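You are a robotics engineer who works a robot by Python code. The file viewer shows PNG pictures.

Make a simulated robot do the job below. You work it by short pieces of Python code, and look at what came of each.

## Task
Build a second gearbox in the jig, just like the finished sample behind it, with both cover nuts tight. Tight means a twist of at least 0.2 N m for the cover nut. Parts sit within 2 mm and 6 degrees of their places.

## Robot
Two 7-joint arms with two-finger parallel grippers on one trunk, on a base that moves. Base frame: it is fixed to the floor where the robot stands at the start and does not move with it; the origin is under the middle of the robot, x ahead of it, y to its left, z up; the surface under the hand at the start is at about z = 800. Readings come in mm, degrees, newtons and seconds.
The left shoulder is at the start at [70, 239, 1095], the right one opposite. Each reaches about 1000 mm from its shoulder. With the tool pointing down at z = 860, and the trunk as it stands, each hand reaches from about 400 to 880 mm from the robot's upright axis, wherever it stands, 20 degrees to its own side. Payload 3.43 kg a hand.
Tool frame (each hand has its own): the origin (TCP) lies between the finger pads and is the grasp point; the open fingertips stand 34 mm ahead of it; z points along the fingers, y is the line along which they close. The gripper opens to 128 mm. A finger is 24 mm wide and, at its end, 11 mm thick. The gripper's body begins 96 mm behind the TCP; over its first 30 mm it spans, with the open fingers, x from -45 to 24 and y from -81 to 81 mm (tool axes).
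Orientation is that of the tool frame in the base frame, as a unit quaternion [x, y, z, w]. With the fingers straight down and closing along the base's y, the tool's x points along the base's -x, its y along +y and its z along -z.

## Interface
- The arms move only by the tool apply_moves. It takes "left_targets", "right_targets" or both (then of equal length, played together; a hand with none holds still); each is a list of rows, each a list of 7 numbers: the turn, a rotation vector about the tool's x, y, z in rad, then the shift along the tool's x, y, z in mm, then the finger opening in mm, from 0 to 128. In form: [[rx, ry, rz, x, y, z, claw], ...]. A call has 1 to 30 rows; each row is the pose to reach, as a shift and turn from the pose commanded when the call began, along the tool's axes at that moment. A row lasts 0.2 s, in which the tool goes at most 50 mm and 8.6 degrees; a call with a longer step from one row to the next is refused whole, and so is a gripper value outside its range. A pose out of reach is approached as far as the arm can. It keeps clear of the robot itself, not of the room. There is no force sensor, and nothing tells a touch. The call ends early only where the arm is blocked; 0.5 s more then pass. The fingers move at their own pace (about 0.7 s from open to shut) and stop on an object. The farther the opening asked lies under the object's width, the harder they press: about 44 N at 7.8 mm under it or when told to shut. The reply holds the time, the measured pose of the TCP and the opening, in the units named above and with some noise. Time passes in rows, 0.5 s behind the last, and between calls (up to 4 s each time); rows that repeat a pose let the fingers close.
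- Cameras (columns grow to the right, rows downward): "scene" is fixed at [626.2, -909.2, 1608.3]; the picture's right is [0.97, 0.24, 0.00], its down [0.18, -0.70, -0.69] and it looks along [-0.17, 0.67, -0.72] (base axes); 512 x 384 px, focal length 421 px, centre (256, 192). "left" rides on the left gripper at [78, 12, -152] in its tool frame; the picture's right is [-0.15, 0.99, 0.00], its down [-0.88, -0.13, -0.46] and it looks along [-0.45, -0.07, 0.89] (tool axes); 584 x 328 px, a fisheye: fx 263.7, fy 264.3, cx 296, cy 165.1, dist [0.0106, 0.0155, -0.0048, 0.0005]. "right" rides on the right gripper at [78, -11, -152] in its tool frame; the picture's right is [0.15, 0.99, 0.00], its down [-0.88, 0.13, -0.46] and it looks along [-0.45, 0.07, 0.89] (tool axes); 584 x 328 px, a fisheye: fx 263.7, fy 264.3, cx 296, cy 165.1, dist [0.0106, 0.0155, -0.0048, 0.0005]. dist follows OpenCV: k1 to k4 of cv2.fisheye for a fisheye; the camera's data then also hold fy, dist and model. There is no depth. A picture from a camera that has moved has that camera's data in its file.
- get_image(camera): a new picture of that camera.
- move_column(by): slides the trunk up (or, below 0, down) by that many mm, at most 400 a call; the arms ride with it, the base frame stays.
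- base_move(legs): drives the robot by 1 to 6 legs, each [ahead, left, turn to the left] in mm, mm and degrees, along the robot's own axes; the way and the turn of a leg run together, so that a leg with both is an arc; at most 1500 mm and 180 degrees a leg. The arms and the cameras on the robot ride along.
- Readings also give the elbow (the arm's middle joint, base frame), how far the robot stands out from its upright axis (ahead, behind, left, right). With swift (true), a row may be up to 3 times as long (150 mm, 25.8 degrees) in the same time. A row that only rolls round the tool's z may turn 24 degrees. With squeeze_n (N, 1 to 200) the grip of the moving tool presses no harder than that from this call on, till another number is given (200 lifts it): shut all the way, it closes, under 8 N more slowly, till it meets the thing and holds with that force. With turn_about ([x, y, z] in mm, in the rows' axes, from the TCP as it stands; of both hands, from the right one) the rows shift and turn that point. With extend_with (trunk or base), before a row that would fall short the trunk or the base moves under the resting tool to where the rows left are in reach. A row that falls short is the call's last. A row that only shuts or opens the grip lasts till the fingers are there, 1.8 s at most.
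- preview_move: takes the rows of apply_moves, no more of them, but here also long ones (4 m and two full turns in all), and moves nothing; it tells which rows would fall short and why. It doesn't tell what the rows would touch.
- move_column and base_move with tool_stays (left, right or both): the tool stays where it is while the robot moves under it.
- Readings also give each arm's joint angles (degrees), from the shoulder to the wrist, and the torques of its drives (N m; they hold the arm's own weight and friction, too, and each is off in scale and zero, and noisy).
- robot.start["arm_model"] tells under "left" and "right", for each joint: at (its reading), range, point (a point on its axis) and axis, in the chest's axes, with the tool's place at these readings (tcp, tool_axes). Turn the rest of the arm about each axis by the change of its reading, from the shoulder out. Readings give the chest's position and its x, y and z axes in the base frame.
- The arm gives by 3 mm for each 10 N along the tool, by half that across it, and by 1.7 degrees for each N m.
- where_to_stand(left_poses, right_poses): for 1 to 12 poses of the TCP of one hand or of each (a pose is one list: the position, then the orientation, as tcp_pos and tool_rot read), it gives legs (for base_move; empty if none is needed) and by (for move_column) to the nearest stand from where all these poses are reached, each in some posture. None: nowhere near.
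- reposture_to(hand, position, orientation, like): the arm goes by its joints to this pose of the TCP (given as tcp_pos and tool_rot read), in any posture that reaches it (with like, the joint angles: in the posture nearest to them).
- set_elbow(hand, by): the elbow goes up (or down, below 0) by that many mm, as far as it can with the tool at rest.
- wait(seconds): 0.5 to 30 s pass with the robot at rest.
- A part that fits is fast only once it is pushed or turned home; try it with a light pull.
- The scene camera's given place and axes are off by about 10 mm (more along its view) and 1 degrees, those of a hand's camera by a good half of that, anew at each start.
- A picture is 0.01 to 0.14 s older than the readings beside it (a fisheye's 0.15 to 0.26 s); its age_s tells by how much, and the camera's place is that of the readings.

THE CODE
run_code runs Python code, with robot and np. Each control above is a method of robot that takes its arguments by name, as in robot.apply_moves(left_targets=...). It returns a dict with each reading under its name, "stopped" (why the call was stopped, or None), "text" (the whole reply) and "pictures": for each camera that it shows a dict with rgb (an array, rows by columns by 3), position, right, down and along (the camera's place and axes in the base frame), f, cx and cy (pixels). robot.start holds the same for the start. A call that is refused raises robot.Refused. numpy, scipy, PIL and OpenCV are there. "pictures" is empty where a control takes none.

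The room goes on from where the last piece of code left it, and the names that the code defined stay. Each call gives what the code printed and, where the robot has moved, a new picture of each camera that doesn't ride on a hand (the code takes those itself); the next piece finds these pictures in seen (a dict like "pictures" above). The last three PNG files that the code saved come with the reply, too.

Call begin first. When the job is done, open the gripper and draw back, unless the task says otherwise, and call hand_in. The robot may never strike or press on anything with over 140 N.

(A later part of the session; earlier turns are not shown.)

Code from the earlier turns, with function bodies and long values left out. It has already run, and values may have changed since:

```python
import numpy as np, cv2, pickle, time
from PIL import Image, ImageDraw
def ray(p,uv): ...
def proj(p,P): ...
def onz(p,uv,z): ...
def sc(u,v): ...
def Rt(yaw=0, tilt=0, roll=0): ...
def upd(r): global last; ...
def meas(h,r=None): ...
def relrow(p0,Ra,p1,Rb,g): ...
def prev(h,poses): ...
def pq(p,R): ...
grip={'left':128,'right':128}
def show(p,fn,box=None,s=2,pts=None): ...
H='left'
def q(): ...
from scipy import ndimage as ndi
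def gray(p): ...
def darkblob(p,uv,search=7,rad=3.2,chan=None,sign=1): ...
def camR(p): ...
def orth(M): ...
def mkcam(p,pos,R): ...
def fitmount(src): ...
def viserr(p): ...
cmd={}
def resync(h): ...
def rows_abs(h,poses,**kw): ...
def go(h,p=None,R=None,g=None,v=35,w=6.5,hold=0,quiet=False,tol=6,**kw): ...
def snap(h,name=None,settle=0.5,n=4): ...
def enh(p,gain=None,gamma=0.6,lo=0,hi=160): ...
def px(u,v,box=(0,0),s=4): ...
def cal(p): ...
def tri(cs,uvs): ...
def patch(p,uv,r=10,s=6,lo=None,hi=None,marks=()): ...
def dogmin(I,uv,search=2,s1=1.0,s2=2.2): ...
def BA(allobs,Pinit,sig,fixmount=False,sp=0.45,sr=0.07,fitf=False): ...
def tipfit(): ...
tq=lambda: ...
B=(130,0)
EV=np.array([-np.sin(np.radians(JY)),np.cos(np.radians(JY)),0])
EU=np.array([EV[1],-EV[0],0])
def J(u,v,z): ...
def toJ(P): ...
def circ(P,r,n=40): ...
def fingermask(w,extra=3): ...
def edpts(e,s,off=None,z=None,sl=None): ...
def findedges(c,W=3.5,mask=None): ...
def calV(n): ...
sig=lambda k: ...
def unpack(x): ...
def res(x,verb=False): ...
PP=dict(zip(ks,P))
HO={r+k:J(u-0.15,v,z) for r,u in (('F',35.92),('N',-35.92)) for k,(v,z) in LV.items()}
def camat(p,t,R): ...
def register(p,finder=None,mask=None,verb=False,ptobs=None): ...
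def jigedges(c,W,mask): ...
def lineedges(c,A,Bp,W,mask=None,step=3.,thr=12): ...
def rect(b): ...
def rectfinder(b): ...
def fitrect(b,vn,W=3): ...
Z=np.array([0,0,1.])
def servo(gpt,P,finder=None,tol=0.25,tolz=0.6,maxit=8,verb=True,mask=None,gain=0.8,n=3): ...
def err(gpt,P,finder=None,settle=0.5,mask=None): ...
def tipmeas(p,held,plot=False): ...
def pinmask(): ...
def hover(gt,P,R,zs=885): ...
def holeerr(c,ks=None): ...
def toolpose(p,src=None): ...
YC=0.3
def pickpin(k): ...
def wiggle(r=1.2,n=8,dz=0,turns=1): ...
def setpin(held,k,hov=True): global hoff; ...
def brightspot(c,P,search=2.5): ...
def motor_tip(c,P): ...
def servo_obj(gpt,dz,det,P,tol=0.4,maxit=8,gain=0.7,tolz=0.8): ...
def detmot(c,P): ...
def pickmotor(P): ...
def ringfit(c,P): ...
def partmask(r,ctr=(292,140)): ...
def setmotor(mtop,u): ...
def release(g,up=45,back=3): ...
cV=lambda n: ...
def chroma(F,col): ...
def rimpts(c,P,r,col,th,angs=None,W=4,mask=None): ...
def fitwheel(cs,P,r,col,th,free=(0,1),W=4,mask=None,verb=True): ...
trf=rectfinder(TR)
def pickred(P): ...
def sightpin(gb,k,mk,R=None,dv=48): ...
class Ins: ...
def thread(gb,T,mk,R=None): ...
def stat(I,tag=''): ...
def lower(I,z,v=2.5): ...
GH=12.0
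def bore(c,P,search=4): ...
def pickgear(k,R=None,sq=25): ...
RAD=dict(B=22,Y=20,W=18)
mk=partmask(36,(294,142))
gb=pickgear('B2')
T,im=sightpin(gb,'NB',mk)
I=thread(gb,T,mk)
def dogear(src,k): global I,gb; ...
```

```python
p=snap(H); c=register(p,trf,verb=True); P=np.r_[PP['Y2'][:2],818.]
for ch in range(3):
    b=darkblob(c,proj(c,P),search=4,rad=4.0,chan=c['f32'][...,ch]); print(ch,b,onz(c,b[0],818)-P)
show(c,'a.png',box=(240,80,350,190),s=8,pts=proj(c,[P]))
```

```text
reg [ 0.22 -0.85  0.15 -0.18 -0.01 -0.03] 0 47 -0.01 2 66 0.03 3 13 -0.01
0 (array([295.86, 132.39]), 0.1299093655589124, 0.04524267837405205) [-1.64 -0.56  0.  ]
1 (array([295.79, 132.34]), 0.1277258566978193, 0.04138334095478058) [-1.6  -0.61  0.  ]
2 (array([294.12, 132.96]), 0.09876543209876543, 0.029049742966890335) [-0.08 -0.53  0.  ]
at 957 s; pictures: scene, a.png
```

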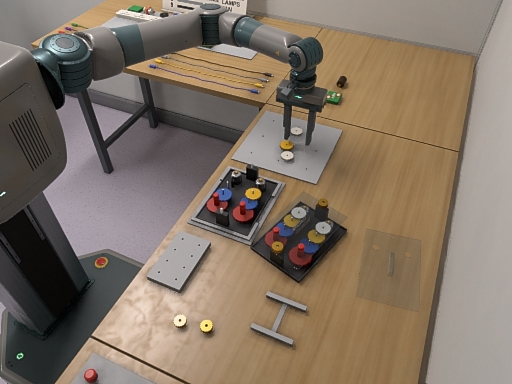

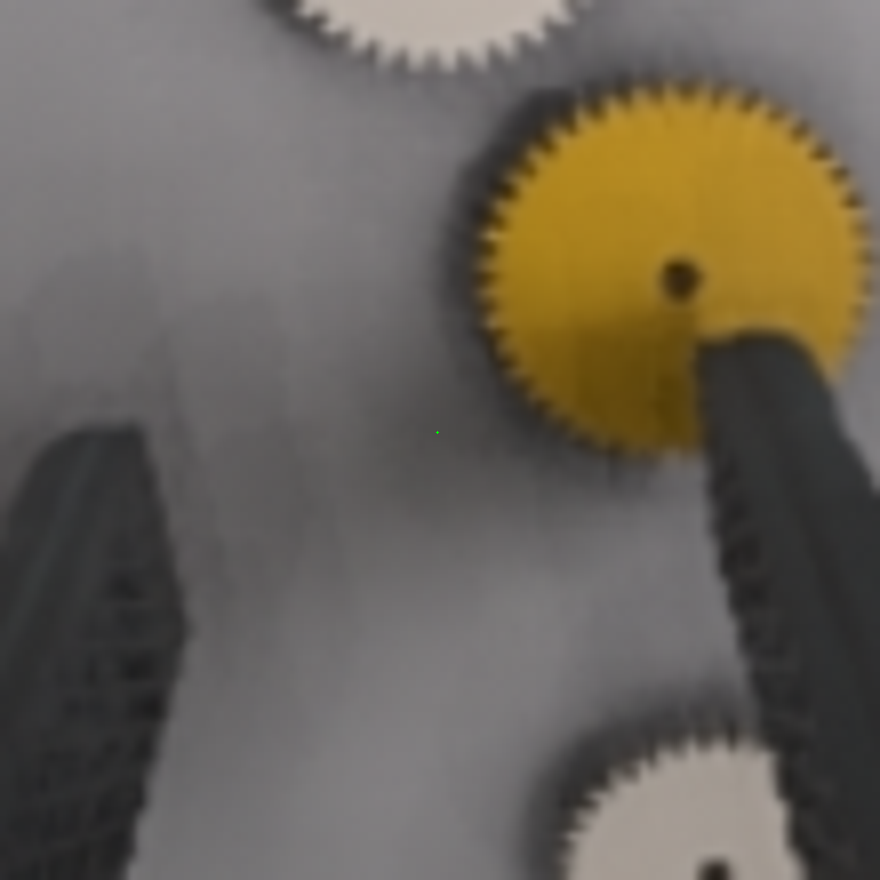

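```python
Y2n=onz(c,px(681,279,box=(240,80),s=8),818); print(toJ(Y2n),toJ(PP['Y2']))
ims=[]
for n in ('tray7','tray8','tray9','tray10'):
    cc=cV(n); uv=proj(cc,PP['Y2']); ims.append(np.array(show(cc,None,box=(int(uv[0])-70,max(int(uv[1])-60,0),int(uv[0])+70,max(int(uv[1])-60,0)+120),s=3,pts=proj(cc,[PP['Y2'],Y2n]))))
Image.fromarray(np.hstack(ims)).save('a.png')
go(H,cmd[H][0]+45*Z,quiet=True)
p=snap(H); c=register(p,trf,verb=True)
PP['Y2']=Y2n
for k in ('Y2','W1','W2'):
    P2,b=bore(c,np.r_[PP[k][:2],818.]); print(k,toJ(P2),P2-PP[k],b[1]); PP[k]=P2
show(c,'b.png',s=2)
```

```text
[ 35.84 253.43 818.  ] [ 63.33 266.68 817.76]
reg [ 0.02 -0.6   0.15 -0.08  0.   -0.06] 0 47 -0.01 1 4 0.02 2 62 0.01 3 20 -0.01
Y2 [ 36.11 253.4  818.  ] [ 0.26 -0.08  0.  ] 0.6831955922865014
W1 [ 39.32 326.45 818.  ] [-0.1  -0.21 -0.02] 0.6933534743202417
W2 [ 54.86 209.61 818.  ] [-0.16 -0.42 -0.  ] 0.9049479166666666
at 959 s; pictures: scene, a.png, b.png
```

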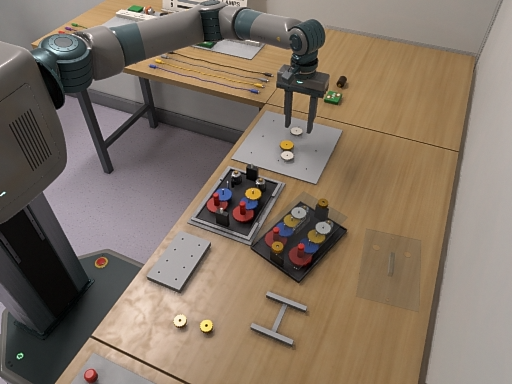

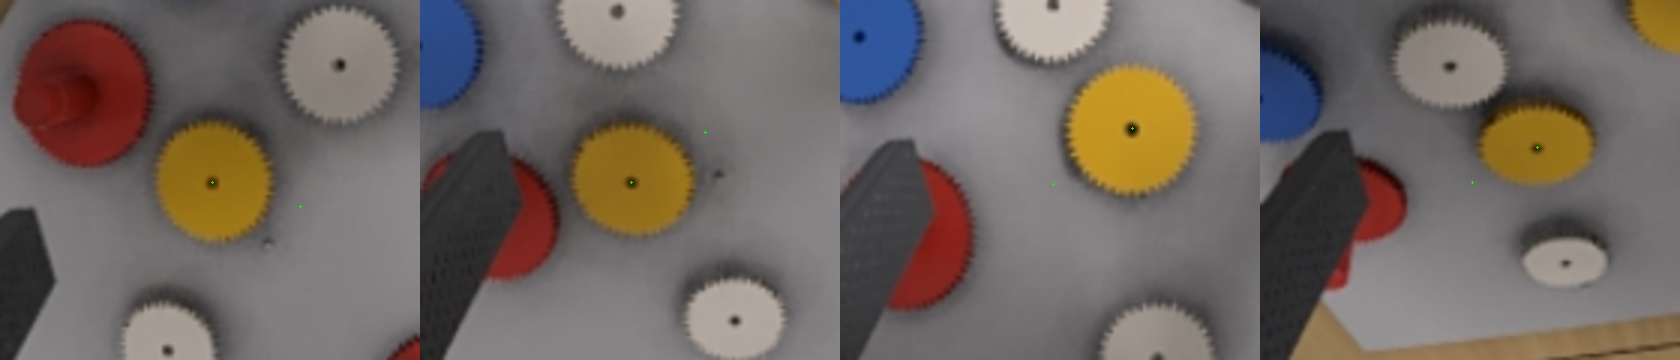

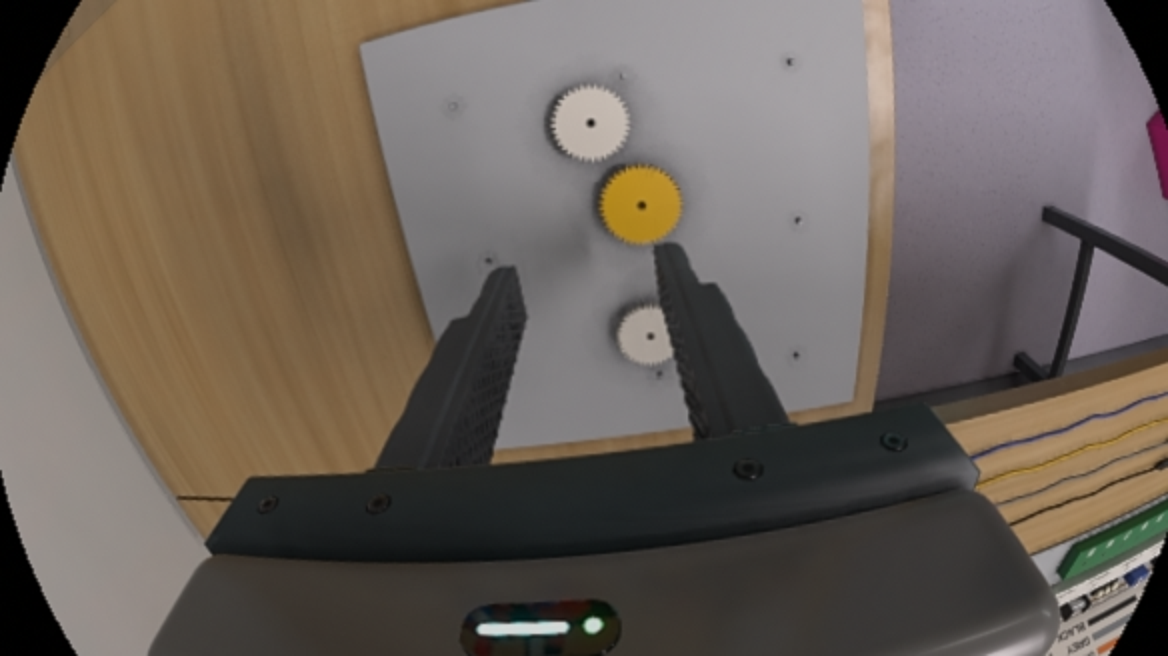

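```python
dogear('Y2','NY')
```

```text
[69.2, 74.3, -66.2, 102.4, -94.7, 94.9, -62.0]
bore offset [-0.29  0.48  0.  ]
grasp [ 0.36  0.18 -0.12]
closed [0.09 0.16 0.23] 38.1 top in tool [-0.15  0.3  28.23] [-0.   -0.01  1.  ]
lifted: bore moved px [-0.09 -0.13] 38.1
pin NY [-0.16  0.38  0.  ] 0.42 reg [-0.12  0.02 -0.04  0.01  0.01 -0.05]
aligned [-0.11  0.41 -0.29] [('h-v', 13), ('h+v', 8), ('h-u', 10), ('h+u', 11), ('p-v', 12), ('p+v', 7), ('p-u', 38), ('p+u', 19)]
   [0.91 0.47] z 845.1 lag -0.1 38.1 [17.08  1.85  6.4  -0.21  0.22 -0.38  0.6 ]
   [1.4 0.2] z 835.5 lag 0.2 38.1 [17.68  2.23  6.01  0.82  0.23 -0.22  0.68]
   [0.48 0.4 ] z 832.9 lag 0.6 38.1 [16.09  2.6   6.85 -0.15  0.1  -0.08  0.63]
   [0.34 0.27] z 830.8 lag 0.5 38.1 [17.89  2.97  5.95  0.18  0.27 -0.24  0.46]
   [0.67 0.32] z 828.2 lag -0.1 38.1 [18.29  3.27  6.12  0.19 -0.04 -0.12  0.54]
   [0.42 0.23] z 827.3 lag 1.0 38.1 [16.96  4.31  5.94  0.63  0.35 -0.29  0.56]
   [0.77 0.21] z 827.2 lag 2.4 38.1 [14.35  3.18  4.19  0.73  0.35 -0.28  0.72]
at 1006 s; pictures: scene, c.png, NY.png
```

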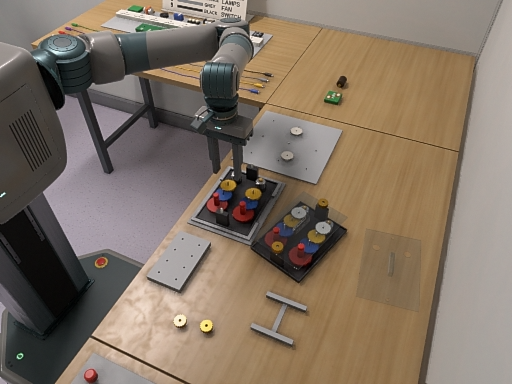

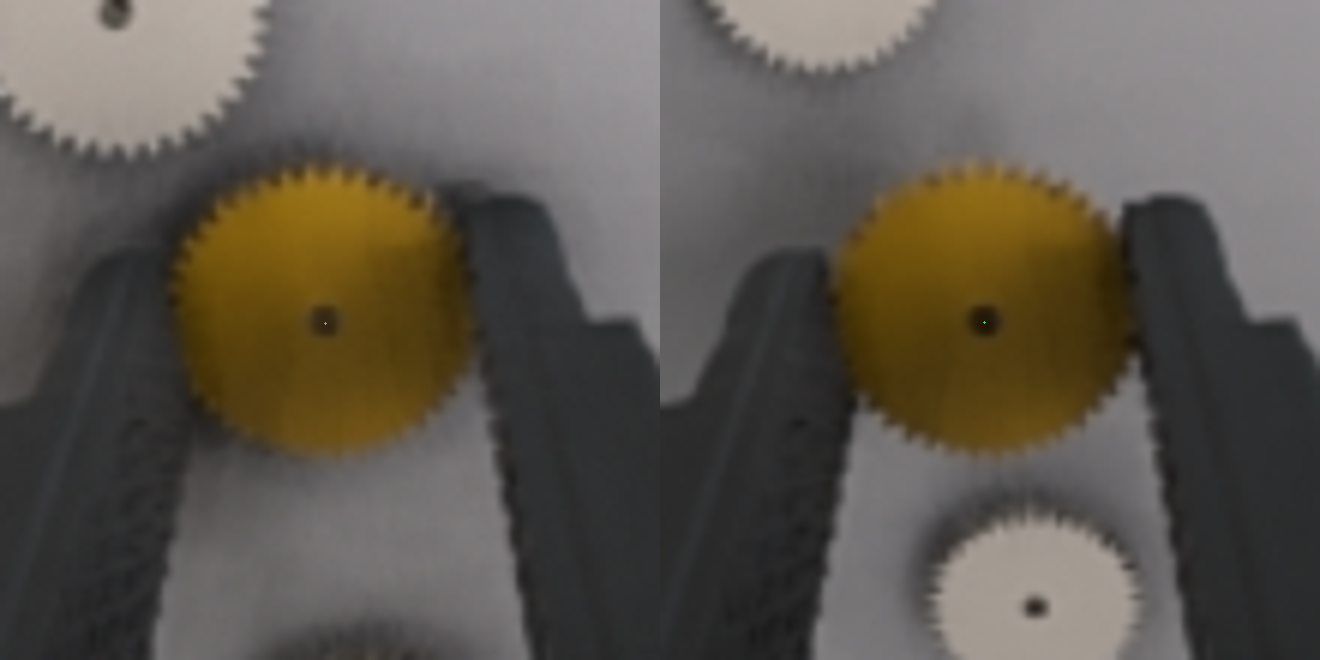

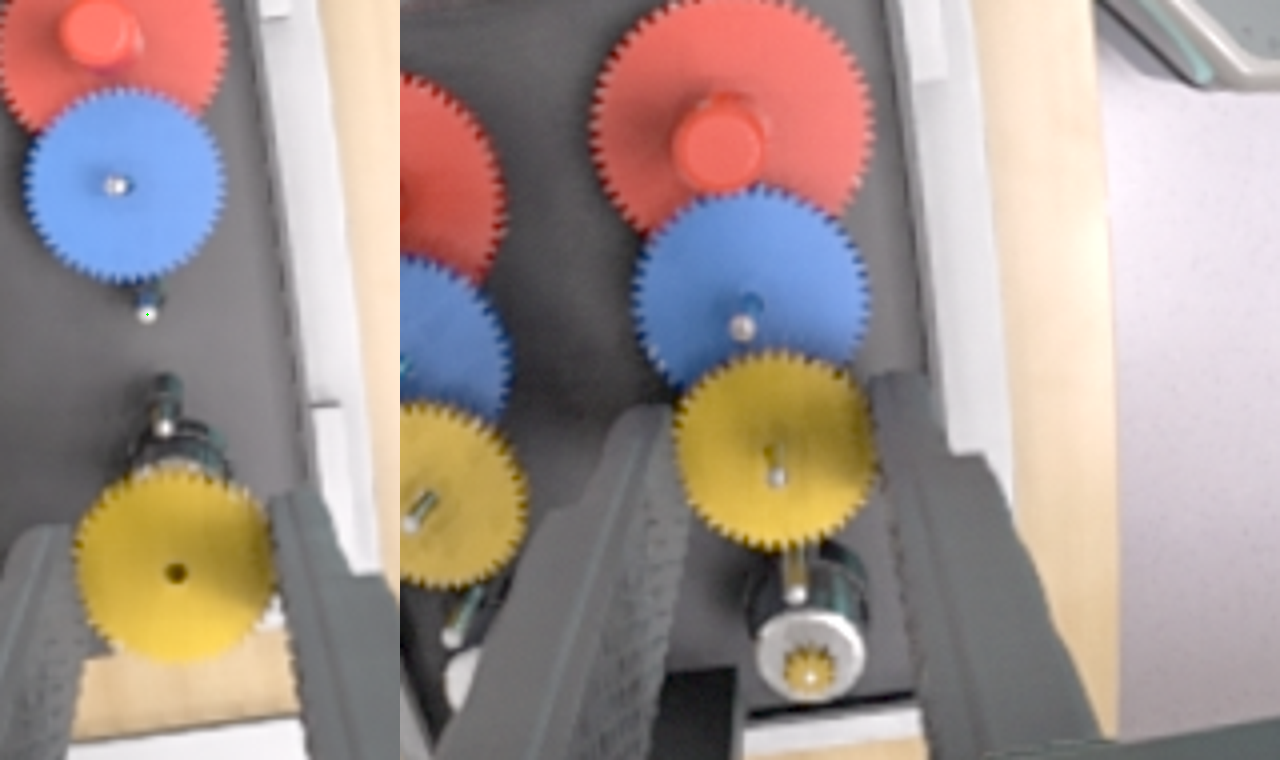

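```python
dogear('W2','FW'); dogear('W1','NW')
```

```text
[71.1, 69.7, -67.9, 103.2, -95.2, 95.7, -56.7]
bore offset [-0.2   0.44  0.  ]
grasp [-0.01 -0.19  0.12]
closed [-0.34 -0.05  0.43] 33.8 top in tool [-0.48  0.06 28.43] [0. 0. 1.]
lifted: bore moved px [ 0.26 -0.59] 33.8
pin FW [0.44 0.29 0.  ] 0.58 reg [-0.4  -0.08 -0.08 -0.01  0.01  0.  ]
aligned [-0.03 -0.11 -0.41] [('h+v', 7), ('h-u', 11), ('h+u', 6), ('p+v', 20), ('p-u', 56), ('p+u', 43)]
   [-0.33 -0.5 ] z 846.6 lag 1.6 33.8 [19.48  2.94  6.89 -0.31  0.06 -0.46  0.62]
   [-0.71 -0.24] z 842.4 lag 0.8 33.8 [19.41  3.46  7.17 -0.24  0.25 -0.34  0.57]
   [-0.44  0.06] z 840.4 lag 1.8 33.8 [19.38  4.11  5.97  0.22  0.04 -0.42  0.64]
   [-0.1   0.64] z 837.9 lag 1.3 33.8 [18.9   2.82  7.26  0.01  0.1  -0.21  0.67]
   [-0.02  1.  ] z 835.8 lag 1.2 33.8 [19.22  2.76  6.83 -0.09  0.13 -0.48  0.72]
   [-0.29 -0.02] z 834.2 lag 1.6 33.8 [18.83  4.04  6.6   0.41  0.43 -0.18  0.6 ]
   [-0.29  0.01] z 834.2 lag 3.1 33.8 [17.84  2.2   4.68 -0.44 -0.06 -0.77  0.6 ]
[71.2, 77.2, -70.9, 92.8, -94.2, 90.8, -73.8]
bore offset [-0.09  0.86  0.  ]
grasp [-0.33 -0.02 -0.48]
closed [-0.08 -0.51 -0.52] 34.0 top in tool [-0.81 -0.05 27.47] [-0. -0.  1.]
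lifted: bore moved px [ 0.29 -0.39] 34.0
pin NW [0.5  0.41 0.  ] 0.54 reg [-0.41  0.53  0.86 -0.07  0.03  0.05]
aligned [-0.02  0.01  0.16] [('h-u', 2), ('h+u', 18), ('p+v', 6), ('p-u', 38), ('p+u', 38)]
   [-0.72 -0.08] z 845.8 lag 0.1 34.0 [16.49  2.59  6.78  0.8   0.23 -0.39  0.65]
   [-0.59 -0.14] z 841.3 lag -0.3 34.0 [17.23  3.52  6.68  0.32  0.25 -0.57  0.51]
   [-0.47 -0.38] z 838.6 lag -0.0 34.0 [15.9   3.73  6.18  0.24  0.34 -0.49  0.79]
   [-0.84  0.34] z 836.2 lag -0.4 34.0 [14.64  3.13  4.4   0.35  0.59 -0.47  0.71]
   [-0.79  0.48] z 835.2 lag 0.6 34.0 [14.51  2.06  5.86  0.31  0.51 -0.82  0.66]
   [-0.72  0.76] z 834.3 lag 1.7 34.0 [13.26  2.35  3.13  0.28  0.58 -0.77  0.56]
   [-0.72  0.64] z 834.2 lag 3.1 34.0 [12.78  3.95  3.54  0.25  0.57 -0.71  0.74]
at 1106 s; pictures: scene, FW.png, c.png, NW.png
```

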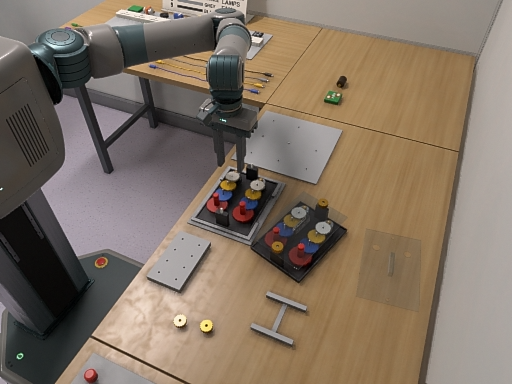

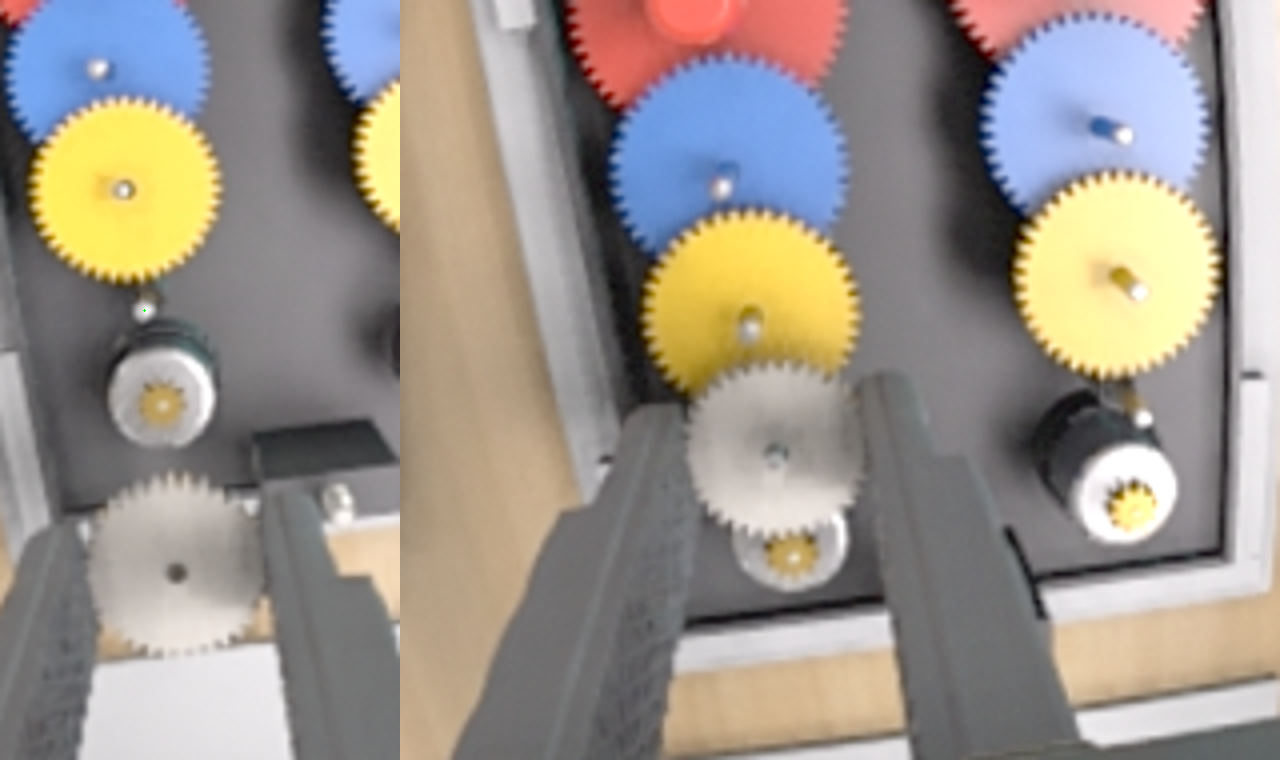

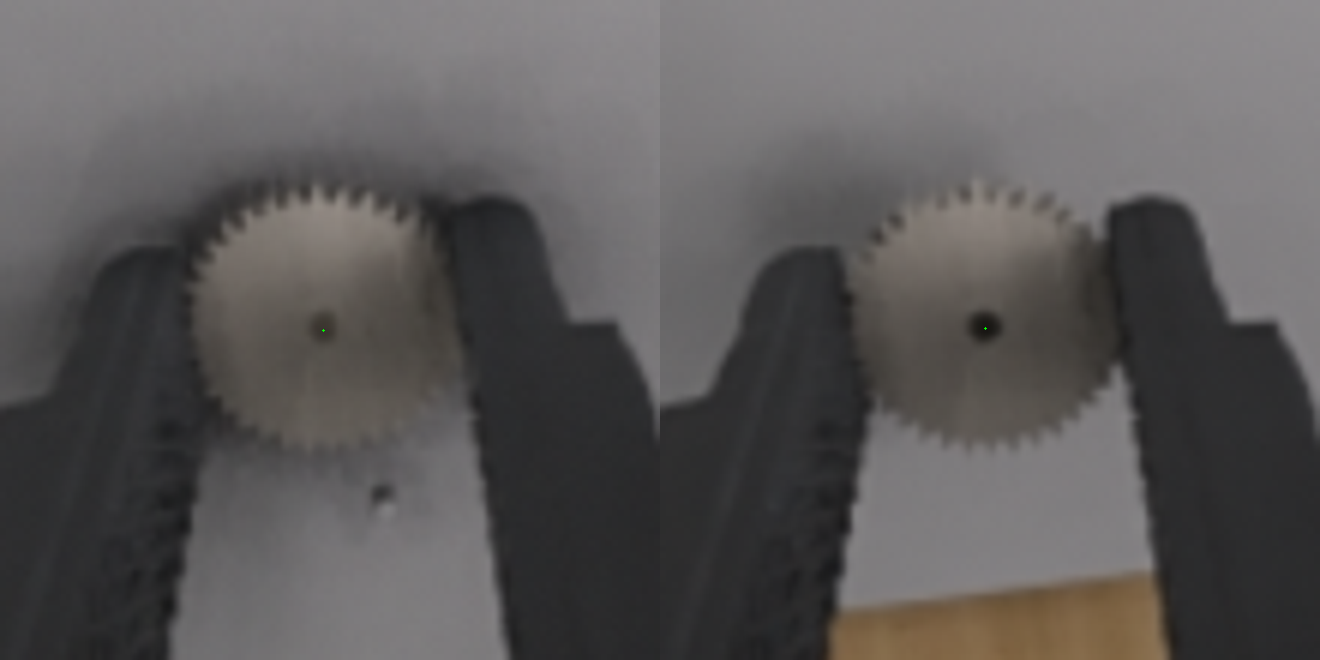

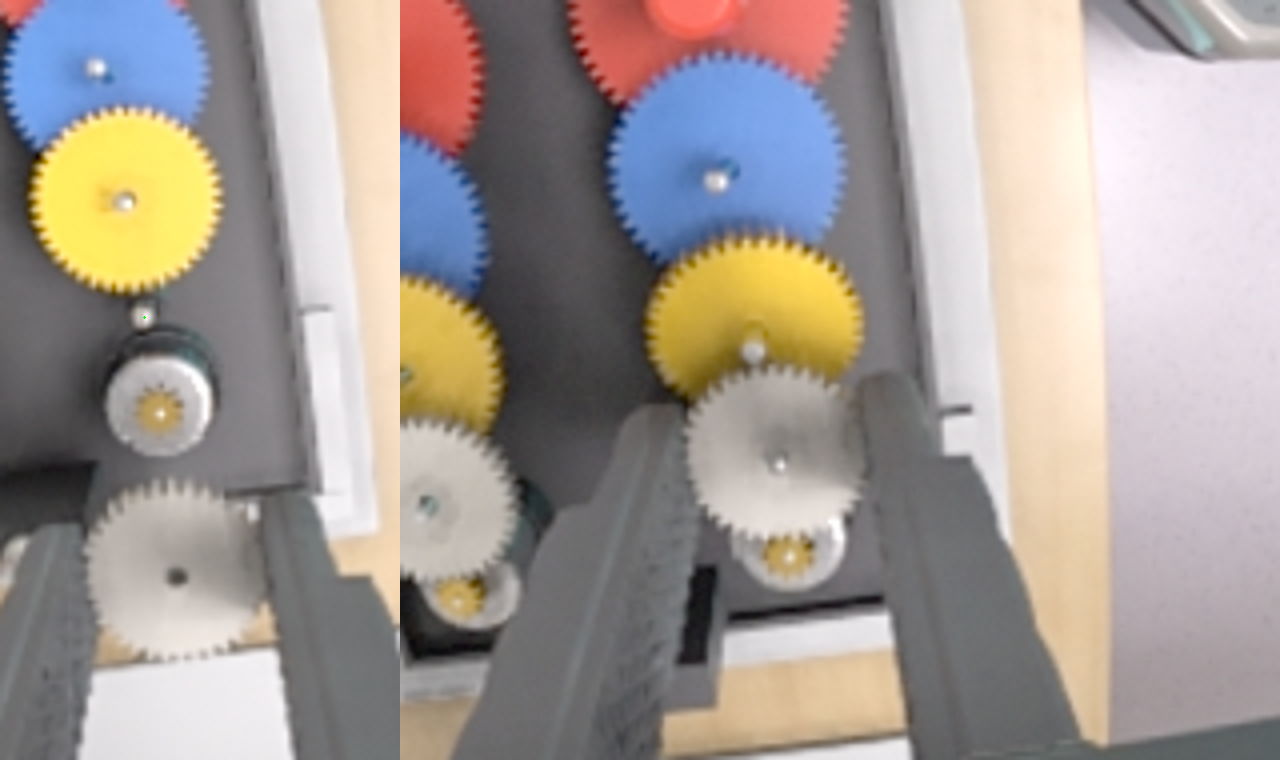

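```python
go(H,J(0,10,915),Rt(80,0),g=128)
p=snap(H,'chk1'); c1=register(p,verb=True); show(enh(c1,gamma=0.8,hi=200),'a.png',box=(190,10,410,210),s=6)
go(H,J(-45,10,925),Rt(20,-10))
go(H,J(-45,10,900),Rt(-10,-35)); print(q())
p=snap(H,'chk2'); c2=register(p,verb=True); show(enh(c2,gamma=0.8,hi=200),'b.png',box=(180,30,410,190),s=6)
```

```text
left at [ 403.9 -197.9  913. ] err [-2.86 -2.71 -2.  ] ang [0.   0.   0.02] w 128.0
reg [ 0.85  0.    0.77  0.06 -0.02  0.04] h-v 21 -0.03 h+v 26 -0.18 h-u 22 0.14 h+u 22 0.06 p-v 13 -0.05 p+v 32 0.03 p-u 45 0.02 p+u 49 0.04
left at [ 363.3 -188.8  922.8] err [ 0.86 -1.44 -2.2 ] ang [-0.06  0.2   0.12] w 128.0
EXTRA {'left hand out of reach, approached as far as the arm can': 'row 4 (row 4: joint 4 at its end (1 is at the shoulder); short by 5.0 mm and 8.0 degrees)'}
left at [ 364.7 -188.6  914.3] err [ 2.26 -1.24 14.3 ] ang [-1.33 17.3  20.02] w 128.0
time_s: 1111.5
left_tcp_pos: [364.7, -188.6, 914.3]
left_tool_rot: [-0.091, 0.984, 0.003, 0.155]
left_gripper_width: 128.0
left_joint angles: [78.1, 58.0, -73.7, 144.1, -106.7, 102.0, -76.3]
left_joint torques: [15.97, 2.06, 4.86, 0.4, -0.26, -0.14, 0.66]
left_elbow: [293.0, 138.2, 1089.3]
left hand out of reach, approached as far as the arm can: row 4 (row 4: joint 4 at its end (1 is at the shoulder); short by 5.0 mm and 8.0 degrees)
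right_tcp_pos: [42.0, -937.5, 1119.9]
right_tool_rot: [0.1, 0.995, 0.0, 0.001]
right_gripper_width: 127.8
right_joint angles: [46.4, 113.6, -19.2, 126.0, -59.1, 102.6, -153.6]
right_joint torques: [1.02, 14.7, 4.05, -0.69, 0.24, 0.01, 0.2]
right_elbow: [-283.3, -991.7, 1267.4]
left joints allow a turn about the tool's z of: [100.0, -250.0]
trunk travel left (down, up): [-609.0, 331.0]
robot x, y, heading: [-129.4, -373.9, -11.1]
stands out: [499.0, 299.0, 661.0, 721.0]
chest position: [-131.2, -374.8, 1131.3]
chest axes: [[0.981, -0.1941, -0.002], [0.1941, 0.981, 0.0006], [0.0018, -0.0009, 1.0]]
Traceback (most recent call last):
  File "code57", line 5, in <module>
    go(H,J(-45,10,900),Rt(-10,-35)); print(q())
    ~~^^^^^^^^^^^^^^^^^^^^^^^^^^^^^
  File "code14", line 33, in go
    if np.linalg.norm(e)>tol: print(r['text']); raise RuntimeError('short')
                                                ^^^^^^^^^^^^^^^^^^^^^^^^^^^
RuntimeError: short
at 1112 s; pictures: scene, a.png
```

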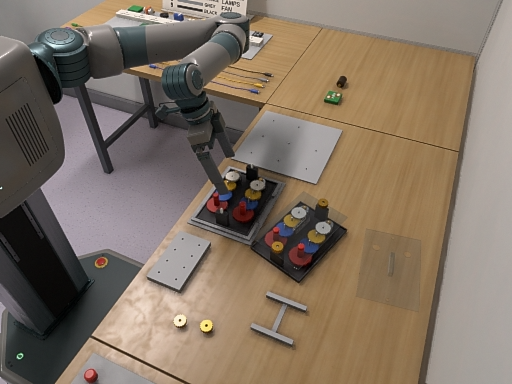

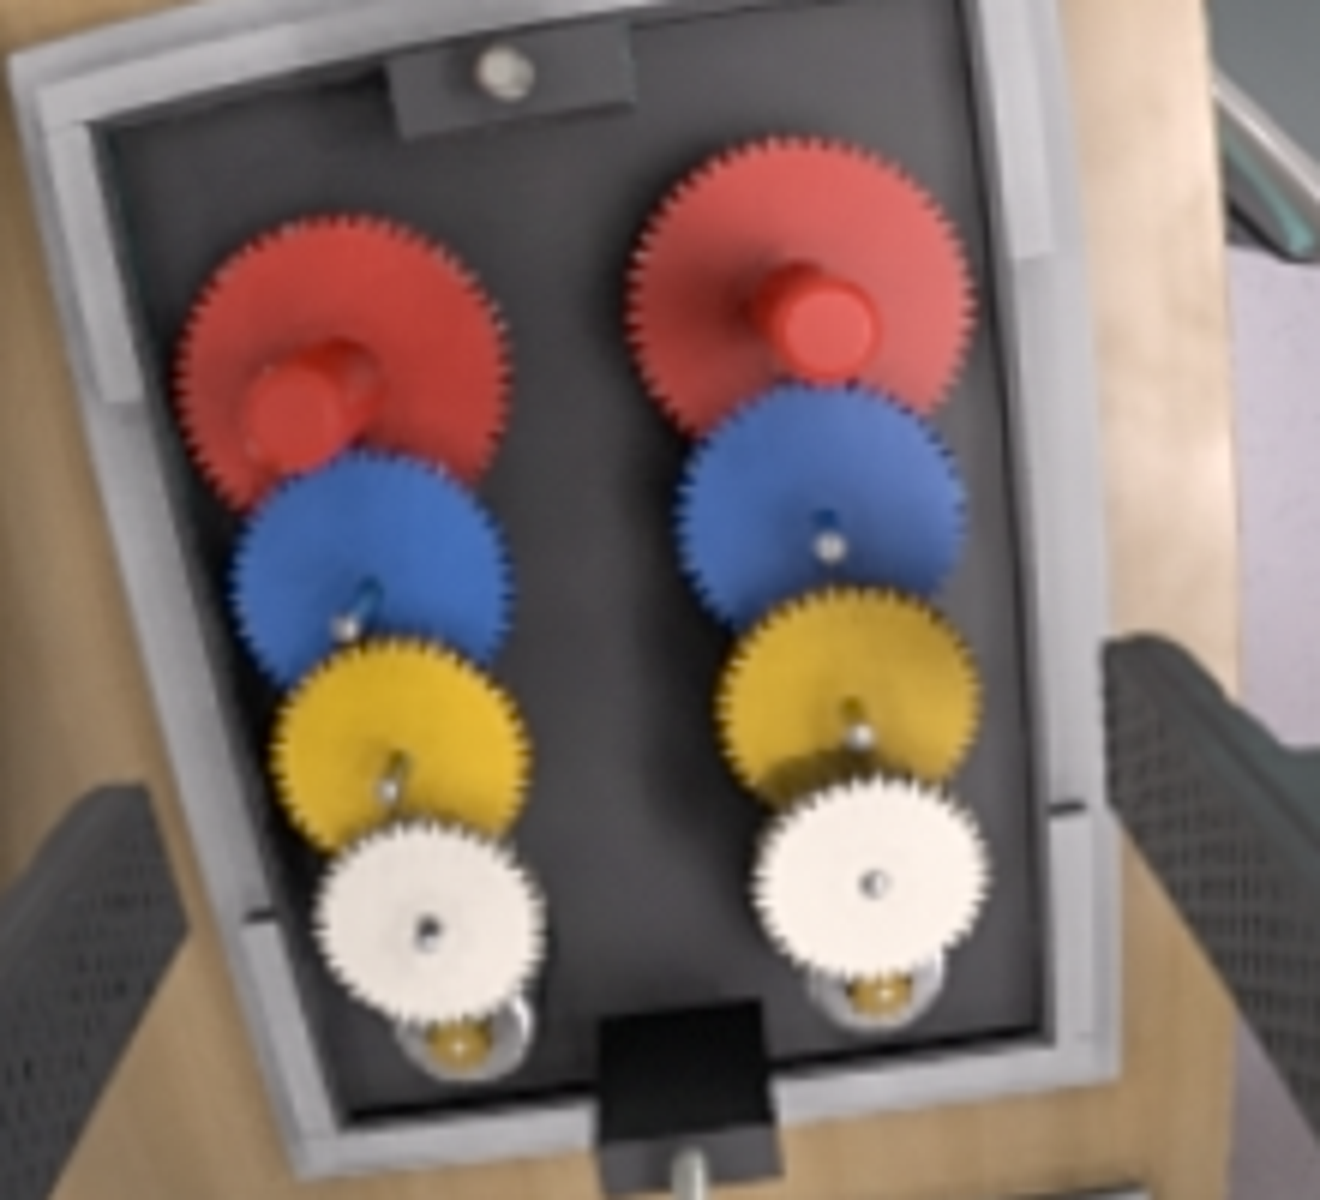

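```python
def rows_abs(h,poses,**kw):
    p0,Ra=cmd[h]
    rows=[[float(x) for x in relrow(p0,Ra,p,R,g)] for p,R,g in poses]
    r=upd(robot.apply_moves(**{h+'_targets':rows},**kw))
    grip[h]=poses[-1][2]
    extra=[k for k in r if k not in robot.start and 'allow a turn' not in k]
    if r['stopped'] or extra:
        print('STOPPED',r['stopped'],{k:r[k] for k in extra}); resync(h); raise RuntimeError('stopped')
    cmd[h]=[np.array(poses[-1][0],float),poses[-1][1].copy()]
    return r
resync(H)
go(H,J(0,10,930),Rt(20,0))
go(H,J(-10,25,905),Rt(-10,-12)); print(q())
p=snap(H,'chk2'); c2=register(p,verb=True); show(enh(c2,gamma=0.8,hi=200),'a.png',box=(160,20,400,190),s=6)
go(H,J(0,20,925),Rt(80,0))
go(H,J(0,25,905),Rt(170,-35)); print(q())
p=snap(H,'chk3'); c3=register(p,verb=True); show(enh(c3,gamma=0.8,hi=200),'b.png',box=(200,20,440,190),s=6)
```

```text
left at [ 405.4 -195.1  931. ] err [-1.36  0.09  1.  ] ang [-0.25  0.07 -0.19] w 128.0
left at [ 398.3 -179.   905.7] err [-1.22 -0.32  0.7 ] ang [-0.09 -0.09 -0.16] w 128.0
[77.3, 61.4, -72.9, 134.6, -101.8, 94.7, -108.0]
reg [ 0.02 -0.12 -1.25 -0.03  0.12 -0.06] h-v 13 0.15 h+v 15 -0.13 h-u 22 -0.03 h+u 9 -0.24 p-v 16 -0.19 p+v 16 0.09 p-u 70 0.04 p+u 26 0.12
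left at [ 407.4 -186.3  924.3] err [-1.1  -0.96 -0.7 ] ang [-0.1  -0.24  0.02] w 128.0
left at [ 407.  -181.5  905.8] err [-2.37 -1.08  0.8 ] ang [-0.06 -0.05 -0.09] w 128.0
[83.0, 47.3, -83.3, 97.2, -65.8, 113.0, 57.2]
reg [-0.31  2.29 -1.36 -0.92 -0.46  0.56] h-v 17 0.33 h+v 22 0.30 h-u 7 -0.24 h+u 10 0.02 p-v 9 -0.16 p+v 18 -0.24 p-u 16 0.31
at 1124 s; pictures: scene, a.png, b.png
```

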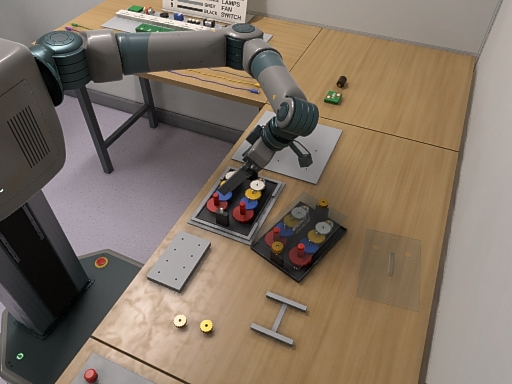

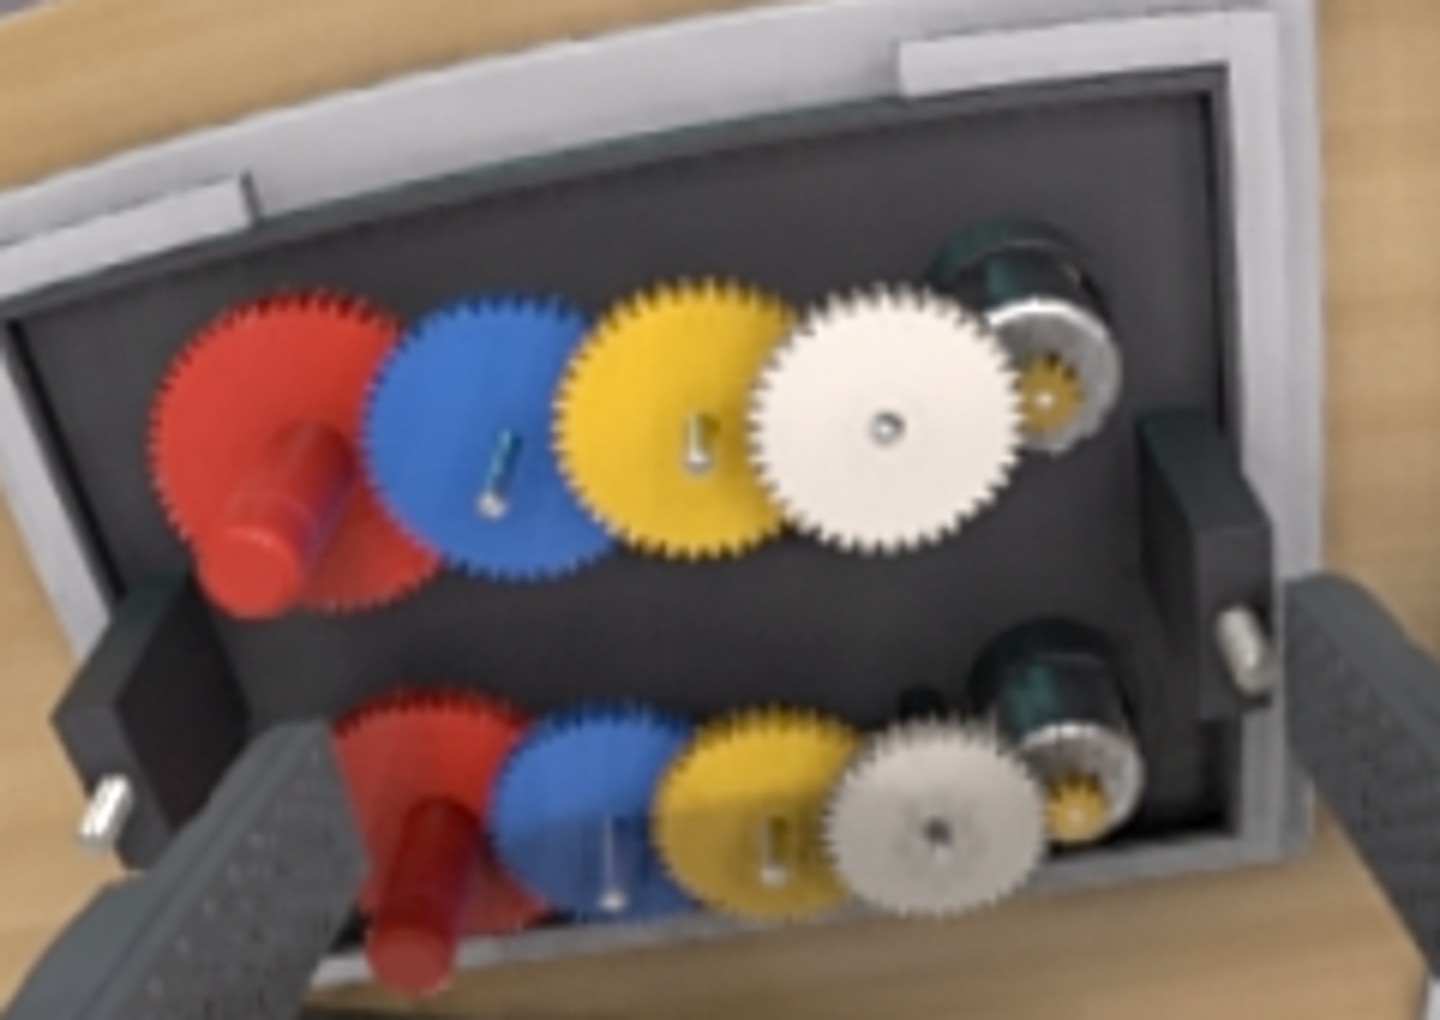

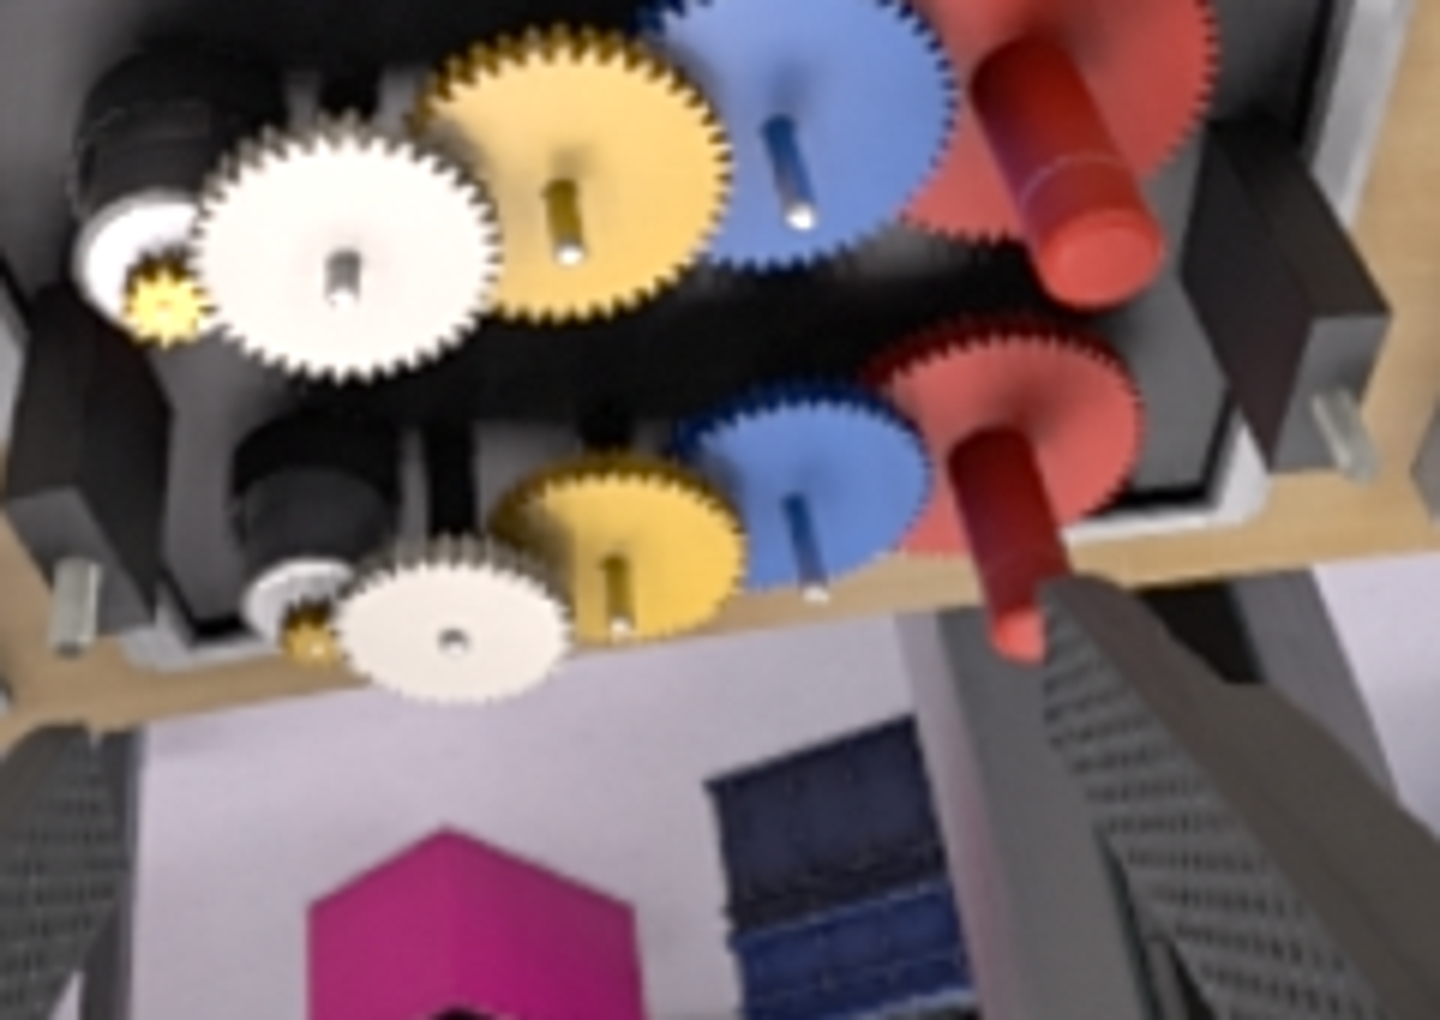

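```python
go(H,J(0,20,930),Rt(120,-10))
g5=np.array([0,YC,34-5.0]); RW=Rt(74,0)
PW=np.r_[HO['NW'][:2],850.5]
go(H,g=48,quiet=True)
hover(g5,PW+22*Z,RW,zs=890)
mk=partmask(30,(294,140))
c=servo(g5,PW+22*Z,mask=mk,tol=0.8,tolz=1,verb=False)
b=dogmin(gray(c),proj(c,PW),search=3,s1=2,s2=4); PWm=onz(c,b[0],850.5); print('bore',toJ(PWm))
go(H,cmd[H][0]-22*Z,v=6,quiet=True)
c=servo(g5,PWm,mask=mk,tol=0.4,tolz=0.5,gain=0.6,verb=False,maxit=10); print(c['e'])
def yedge(c,k='NY'):
    # height of the yellow wheel's edge that faces the camera, from its outline
    P=np.r_[HO[k][:2],839.3]; C=chroma(c['f32'],'Y'); t=np.arange(12,27,0.1); aa=np.radians(np.linspace(-14,14,29)); nn=-np.outer(np.cos(aa),EV)+np.outer(np.sin(aa),EU)
    uv=proj(c,P+t[:,None,None]*nn[None]); pr=ndi.map_coordinates(C,[uv[...,1],uv[...,0]],order=1).mean(1)
    hi,lo=pr[:15].mean(),pr[-15:].mean(); return round(float(12+np.clip((pr-lo)/(hi-lo),0,1).sum()*0.1),2)
print('yellow edge',yedge(c))
ims=[show(enh(c,gamma=0.8,hi=200),None,box=(250,60,340,190),s=5)]
go(H,g=40,quiet=True); go(H,g=0,hold=3,quiet=True,squeeze_n=20)
I=Ins(); I.gb=g5+np.array([0,0,GH]); I.T=np.r_[PWm[:2],850]; I.mk=mk
e,c=err(I.gb,I.T,mask=mk); I.off=cmd[H][0]+cmd[H][1]@I.gb-(c['t']+c['Rt']@I.gb); print('closed',e,c['w'],yedge(c))
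ims.append(show(enh(c,gamma=0.8,hi=200),None,box=(250,60,340,190),s=5))
go(H,cmd[H][0]+2*Z,v=1,quiet=True); stat(I,'up'); print(yedge(I.c))
go(H,R=Rt(86,0),w=3,quiet=True); stat(I,'turned'); print(yedge(I.c))
for z in (838.5,837,835.5):
    lower(I,z,v=1); y=yedge(I.c); print(y)
    if y<19: break
ims.append(show(enh(I.c,gamma=0.8,hi=200),None,box=(250,60,340,190),s=5))
Image.fromarray(np.hstack([np.array(i) for i in ims])).save('a.png')
```

```text
left at [ 407.  -186.6  930. ] err [-1.5  -1.26  0.  ] ang [ 0.06 -0.24  0.1 ] w 128.0
bore [-35.22  39.96 850.5 ]
[-0.05 -0.12  0.07]
yellow edge 19.21
closed [  0.35   0.11 -11.07] 33.9 20.37
  up [-0.05  0.03] z 840.3 lag -0.6 33.9 [16.72  3.38  6.5  -0.4   0.19 -0.23  0.71]
20.52
  turned [-0.45  0.68] z 840.9 lag -0.0 33.9 [15.91  3.51  5.43  0.18  0.09 -0.18  0.6 ]
20.36
   [-0.56  0.42] z 837.9 lag -0.6 33.9 [16.68  3.17  6.22  1.04  0.23 -0.32  0.61]
20.38
   [-0.71 -0.28] z 837.4 lag 0.4 33.9 [16.82  1.92  6.91  0.41  0.17 -0.53  0.74]
20.48
   [-0.15  0.38] z 835.7 lag 0.2 33.9 [16.59  4.82  5.91 -0.5   0.09 -0.31  0.51]
20.43
at 1150 s; pictures: scene, a.png
```

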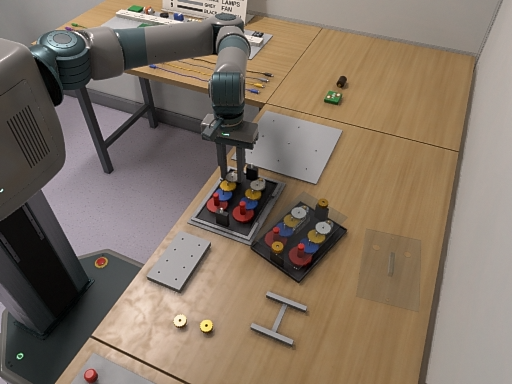

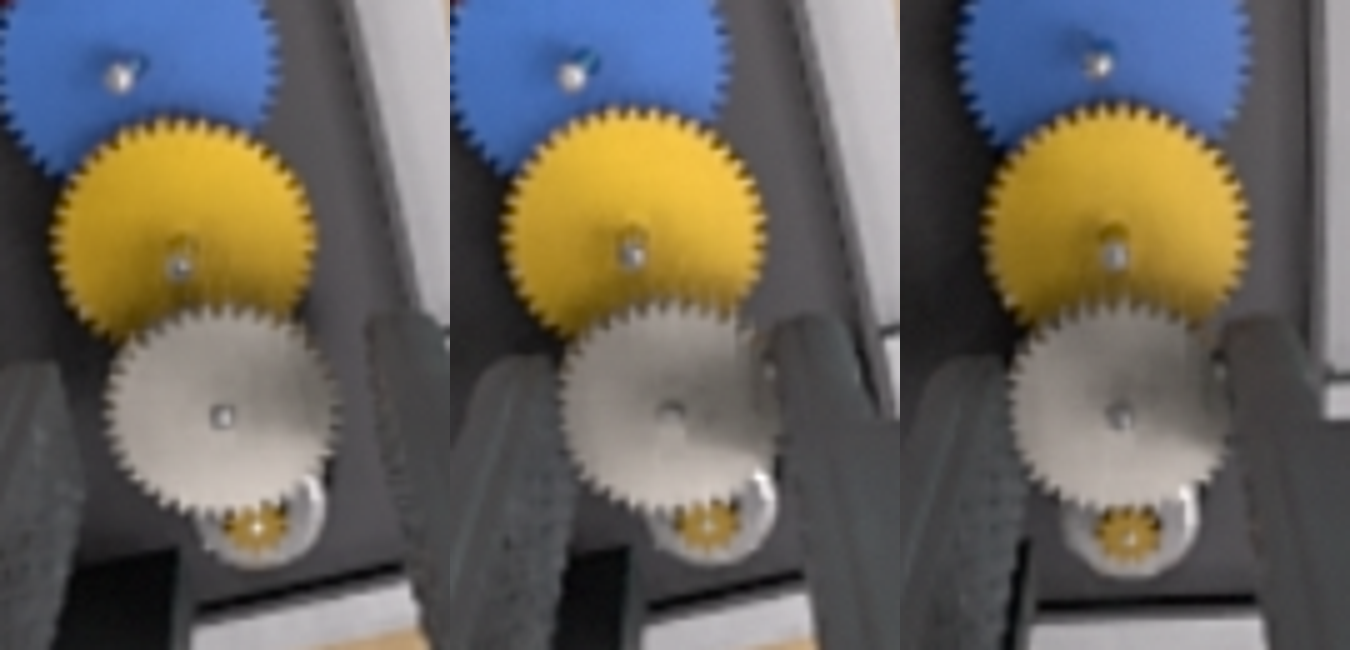

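```python
for z in (834,832.5,831.5):
    lower(I,z,v=1); y=yedge(I.c); print(y)
    if y<19.6 or I.lag>1.8: break
ims=[show(enh(I.c,gamma=0.8,hi=200),None,box=(250,60,340,190),s=5)]
assert y>19.6
release(44,up=45,back=1.0)
go(H,J(0,10,915),Rt(80,0),g=128)
p=snap(H,'chk1'); c1=register(p,verb=True); show(enh(c1,gamma=0.8,hi=200),'a.png',box=(190,10,410,210),s=5); print(yedge(c1,'NY'),yedge(c1,'FY'))
go(H,J(0,20,925),Rt(120,0))
go(H,J(-15,0,905),Rt(170,-25)); print(q())
p=snap(H,'chk3'); c3=register(p,verb=True); show(enh(c3,gamma=0.8,hi=200),'b.png',box=(190,0,430,190),s=6)
```

```text
[-0.23  0.33] z 835.7 lag 1.7 33.9 [15.39  3.95  4.98  0.61  0.27 -0.34  0.57]
20.48
   [-0.11 -0.24] z 835.3 lag 2.8 33.9 [13.37  3.04  3.49 -0.47  0.3  -0.07  0.6 ]
20.31
left at [ 406.5 -195.2  916.1] err [-0.26 -0.01  1.1 ] ang [ 0.15 -0.18 -0.07] w 127.7
reg [-0.76 -0.68 -0.5  -0.    0.04 -0.01] h-v 15 -0.05 h+v 26 -0.21 h-u 22 0.16 h+u 22 0.14 p-v 10 -0.04 p+v 32 0.06 p-u 45 0.03 p+u 50 0.02
20.64 21.31
left at [ 407.8 -186.3  925.3] err [-0.7  -0.96  0.3 ] ang [-0.31 -0.08 -0.16] w 127.7
left at [ 388.7 -203.1  906. ] err [-1.55 -0.67  1.  ] ang [ 0.06  0.05 -0.36] w 127.7
[81.9, 48.8, -79.2, 108.2, -71.2, 107.8, 64.4]
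reg [ 0.19 -0.36 -0.81 -0.11 -0.05  0.11] h-v 15 0.19 h+v 20 0.07 h-u 3 0.16 h+u 11 0.06 p-v 17 -0.29 p+v 21 -0.08 p-u 24 0.12
at 1162 s; pictures: scene, a.png, b.png
```

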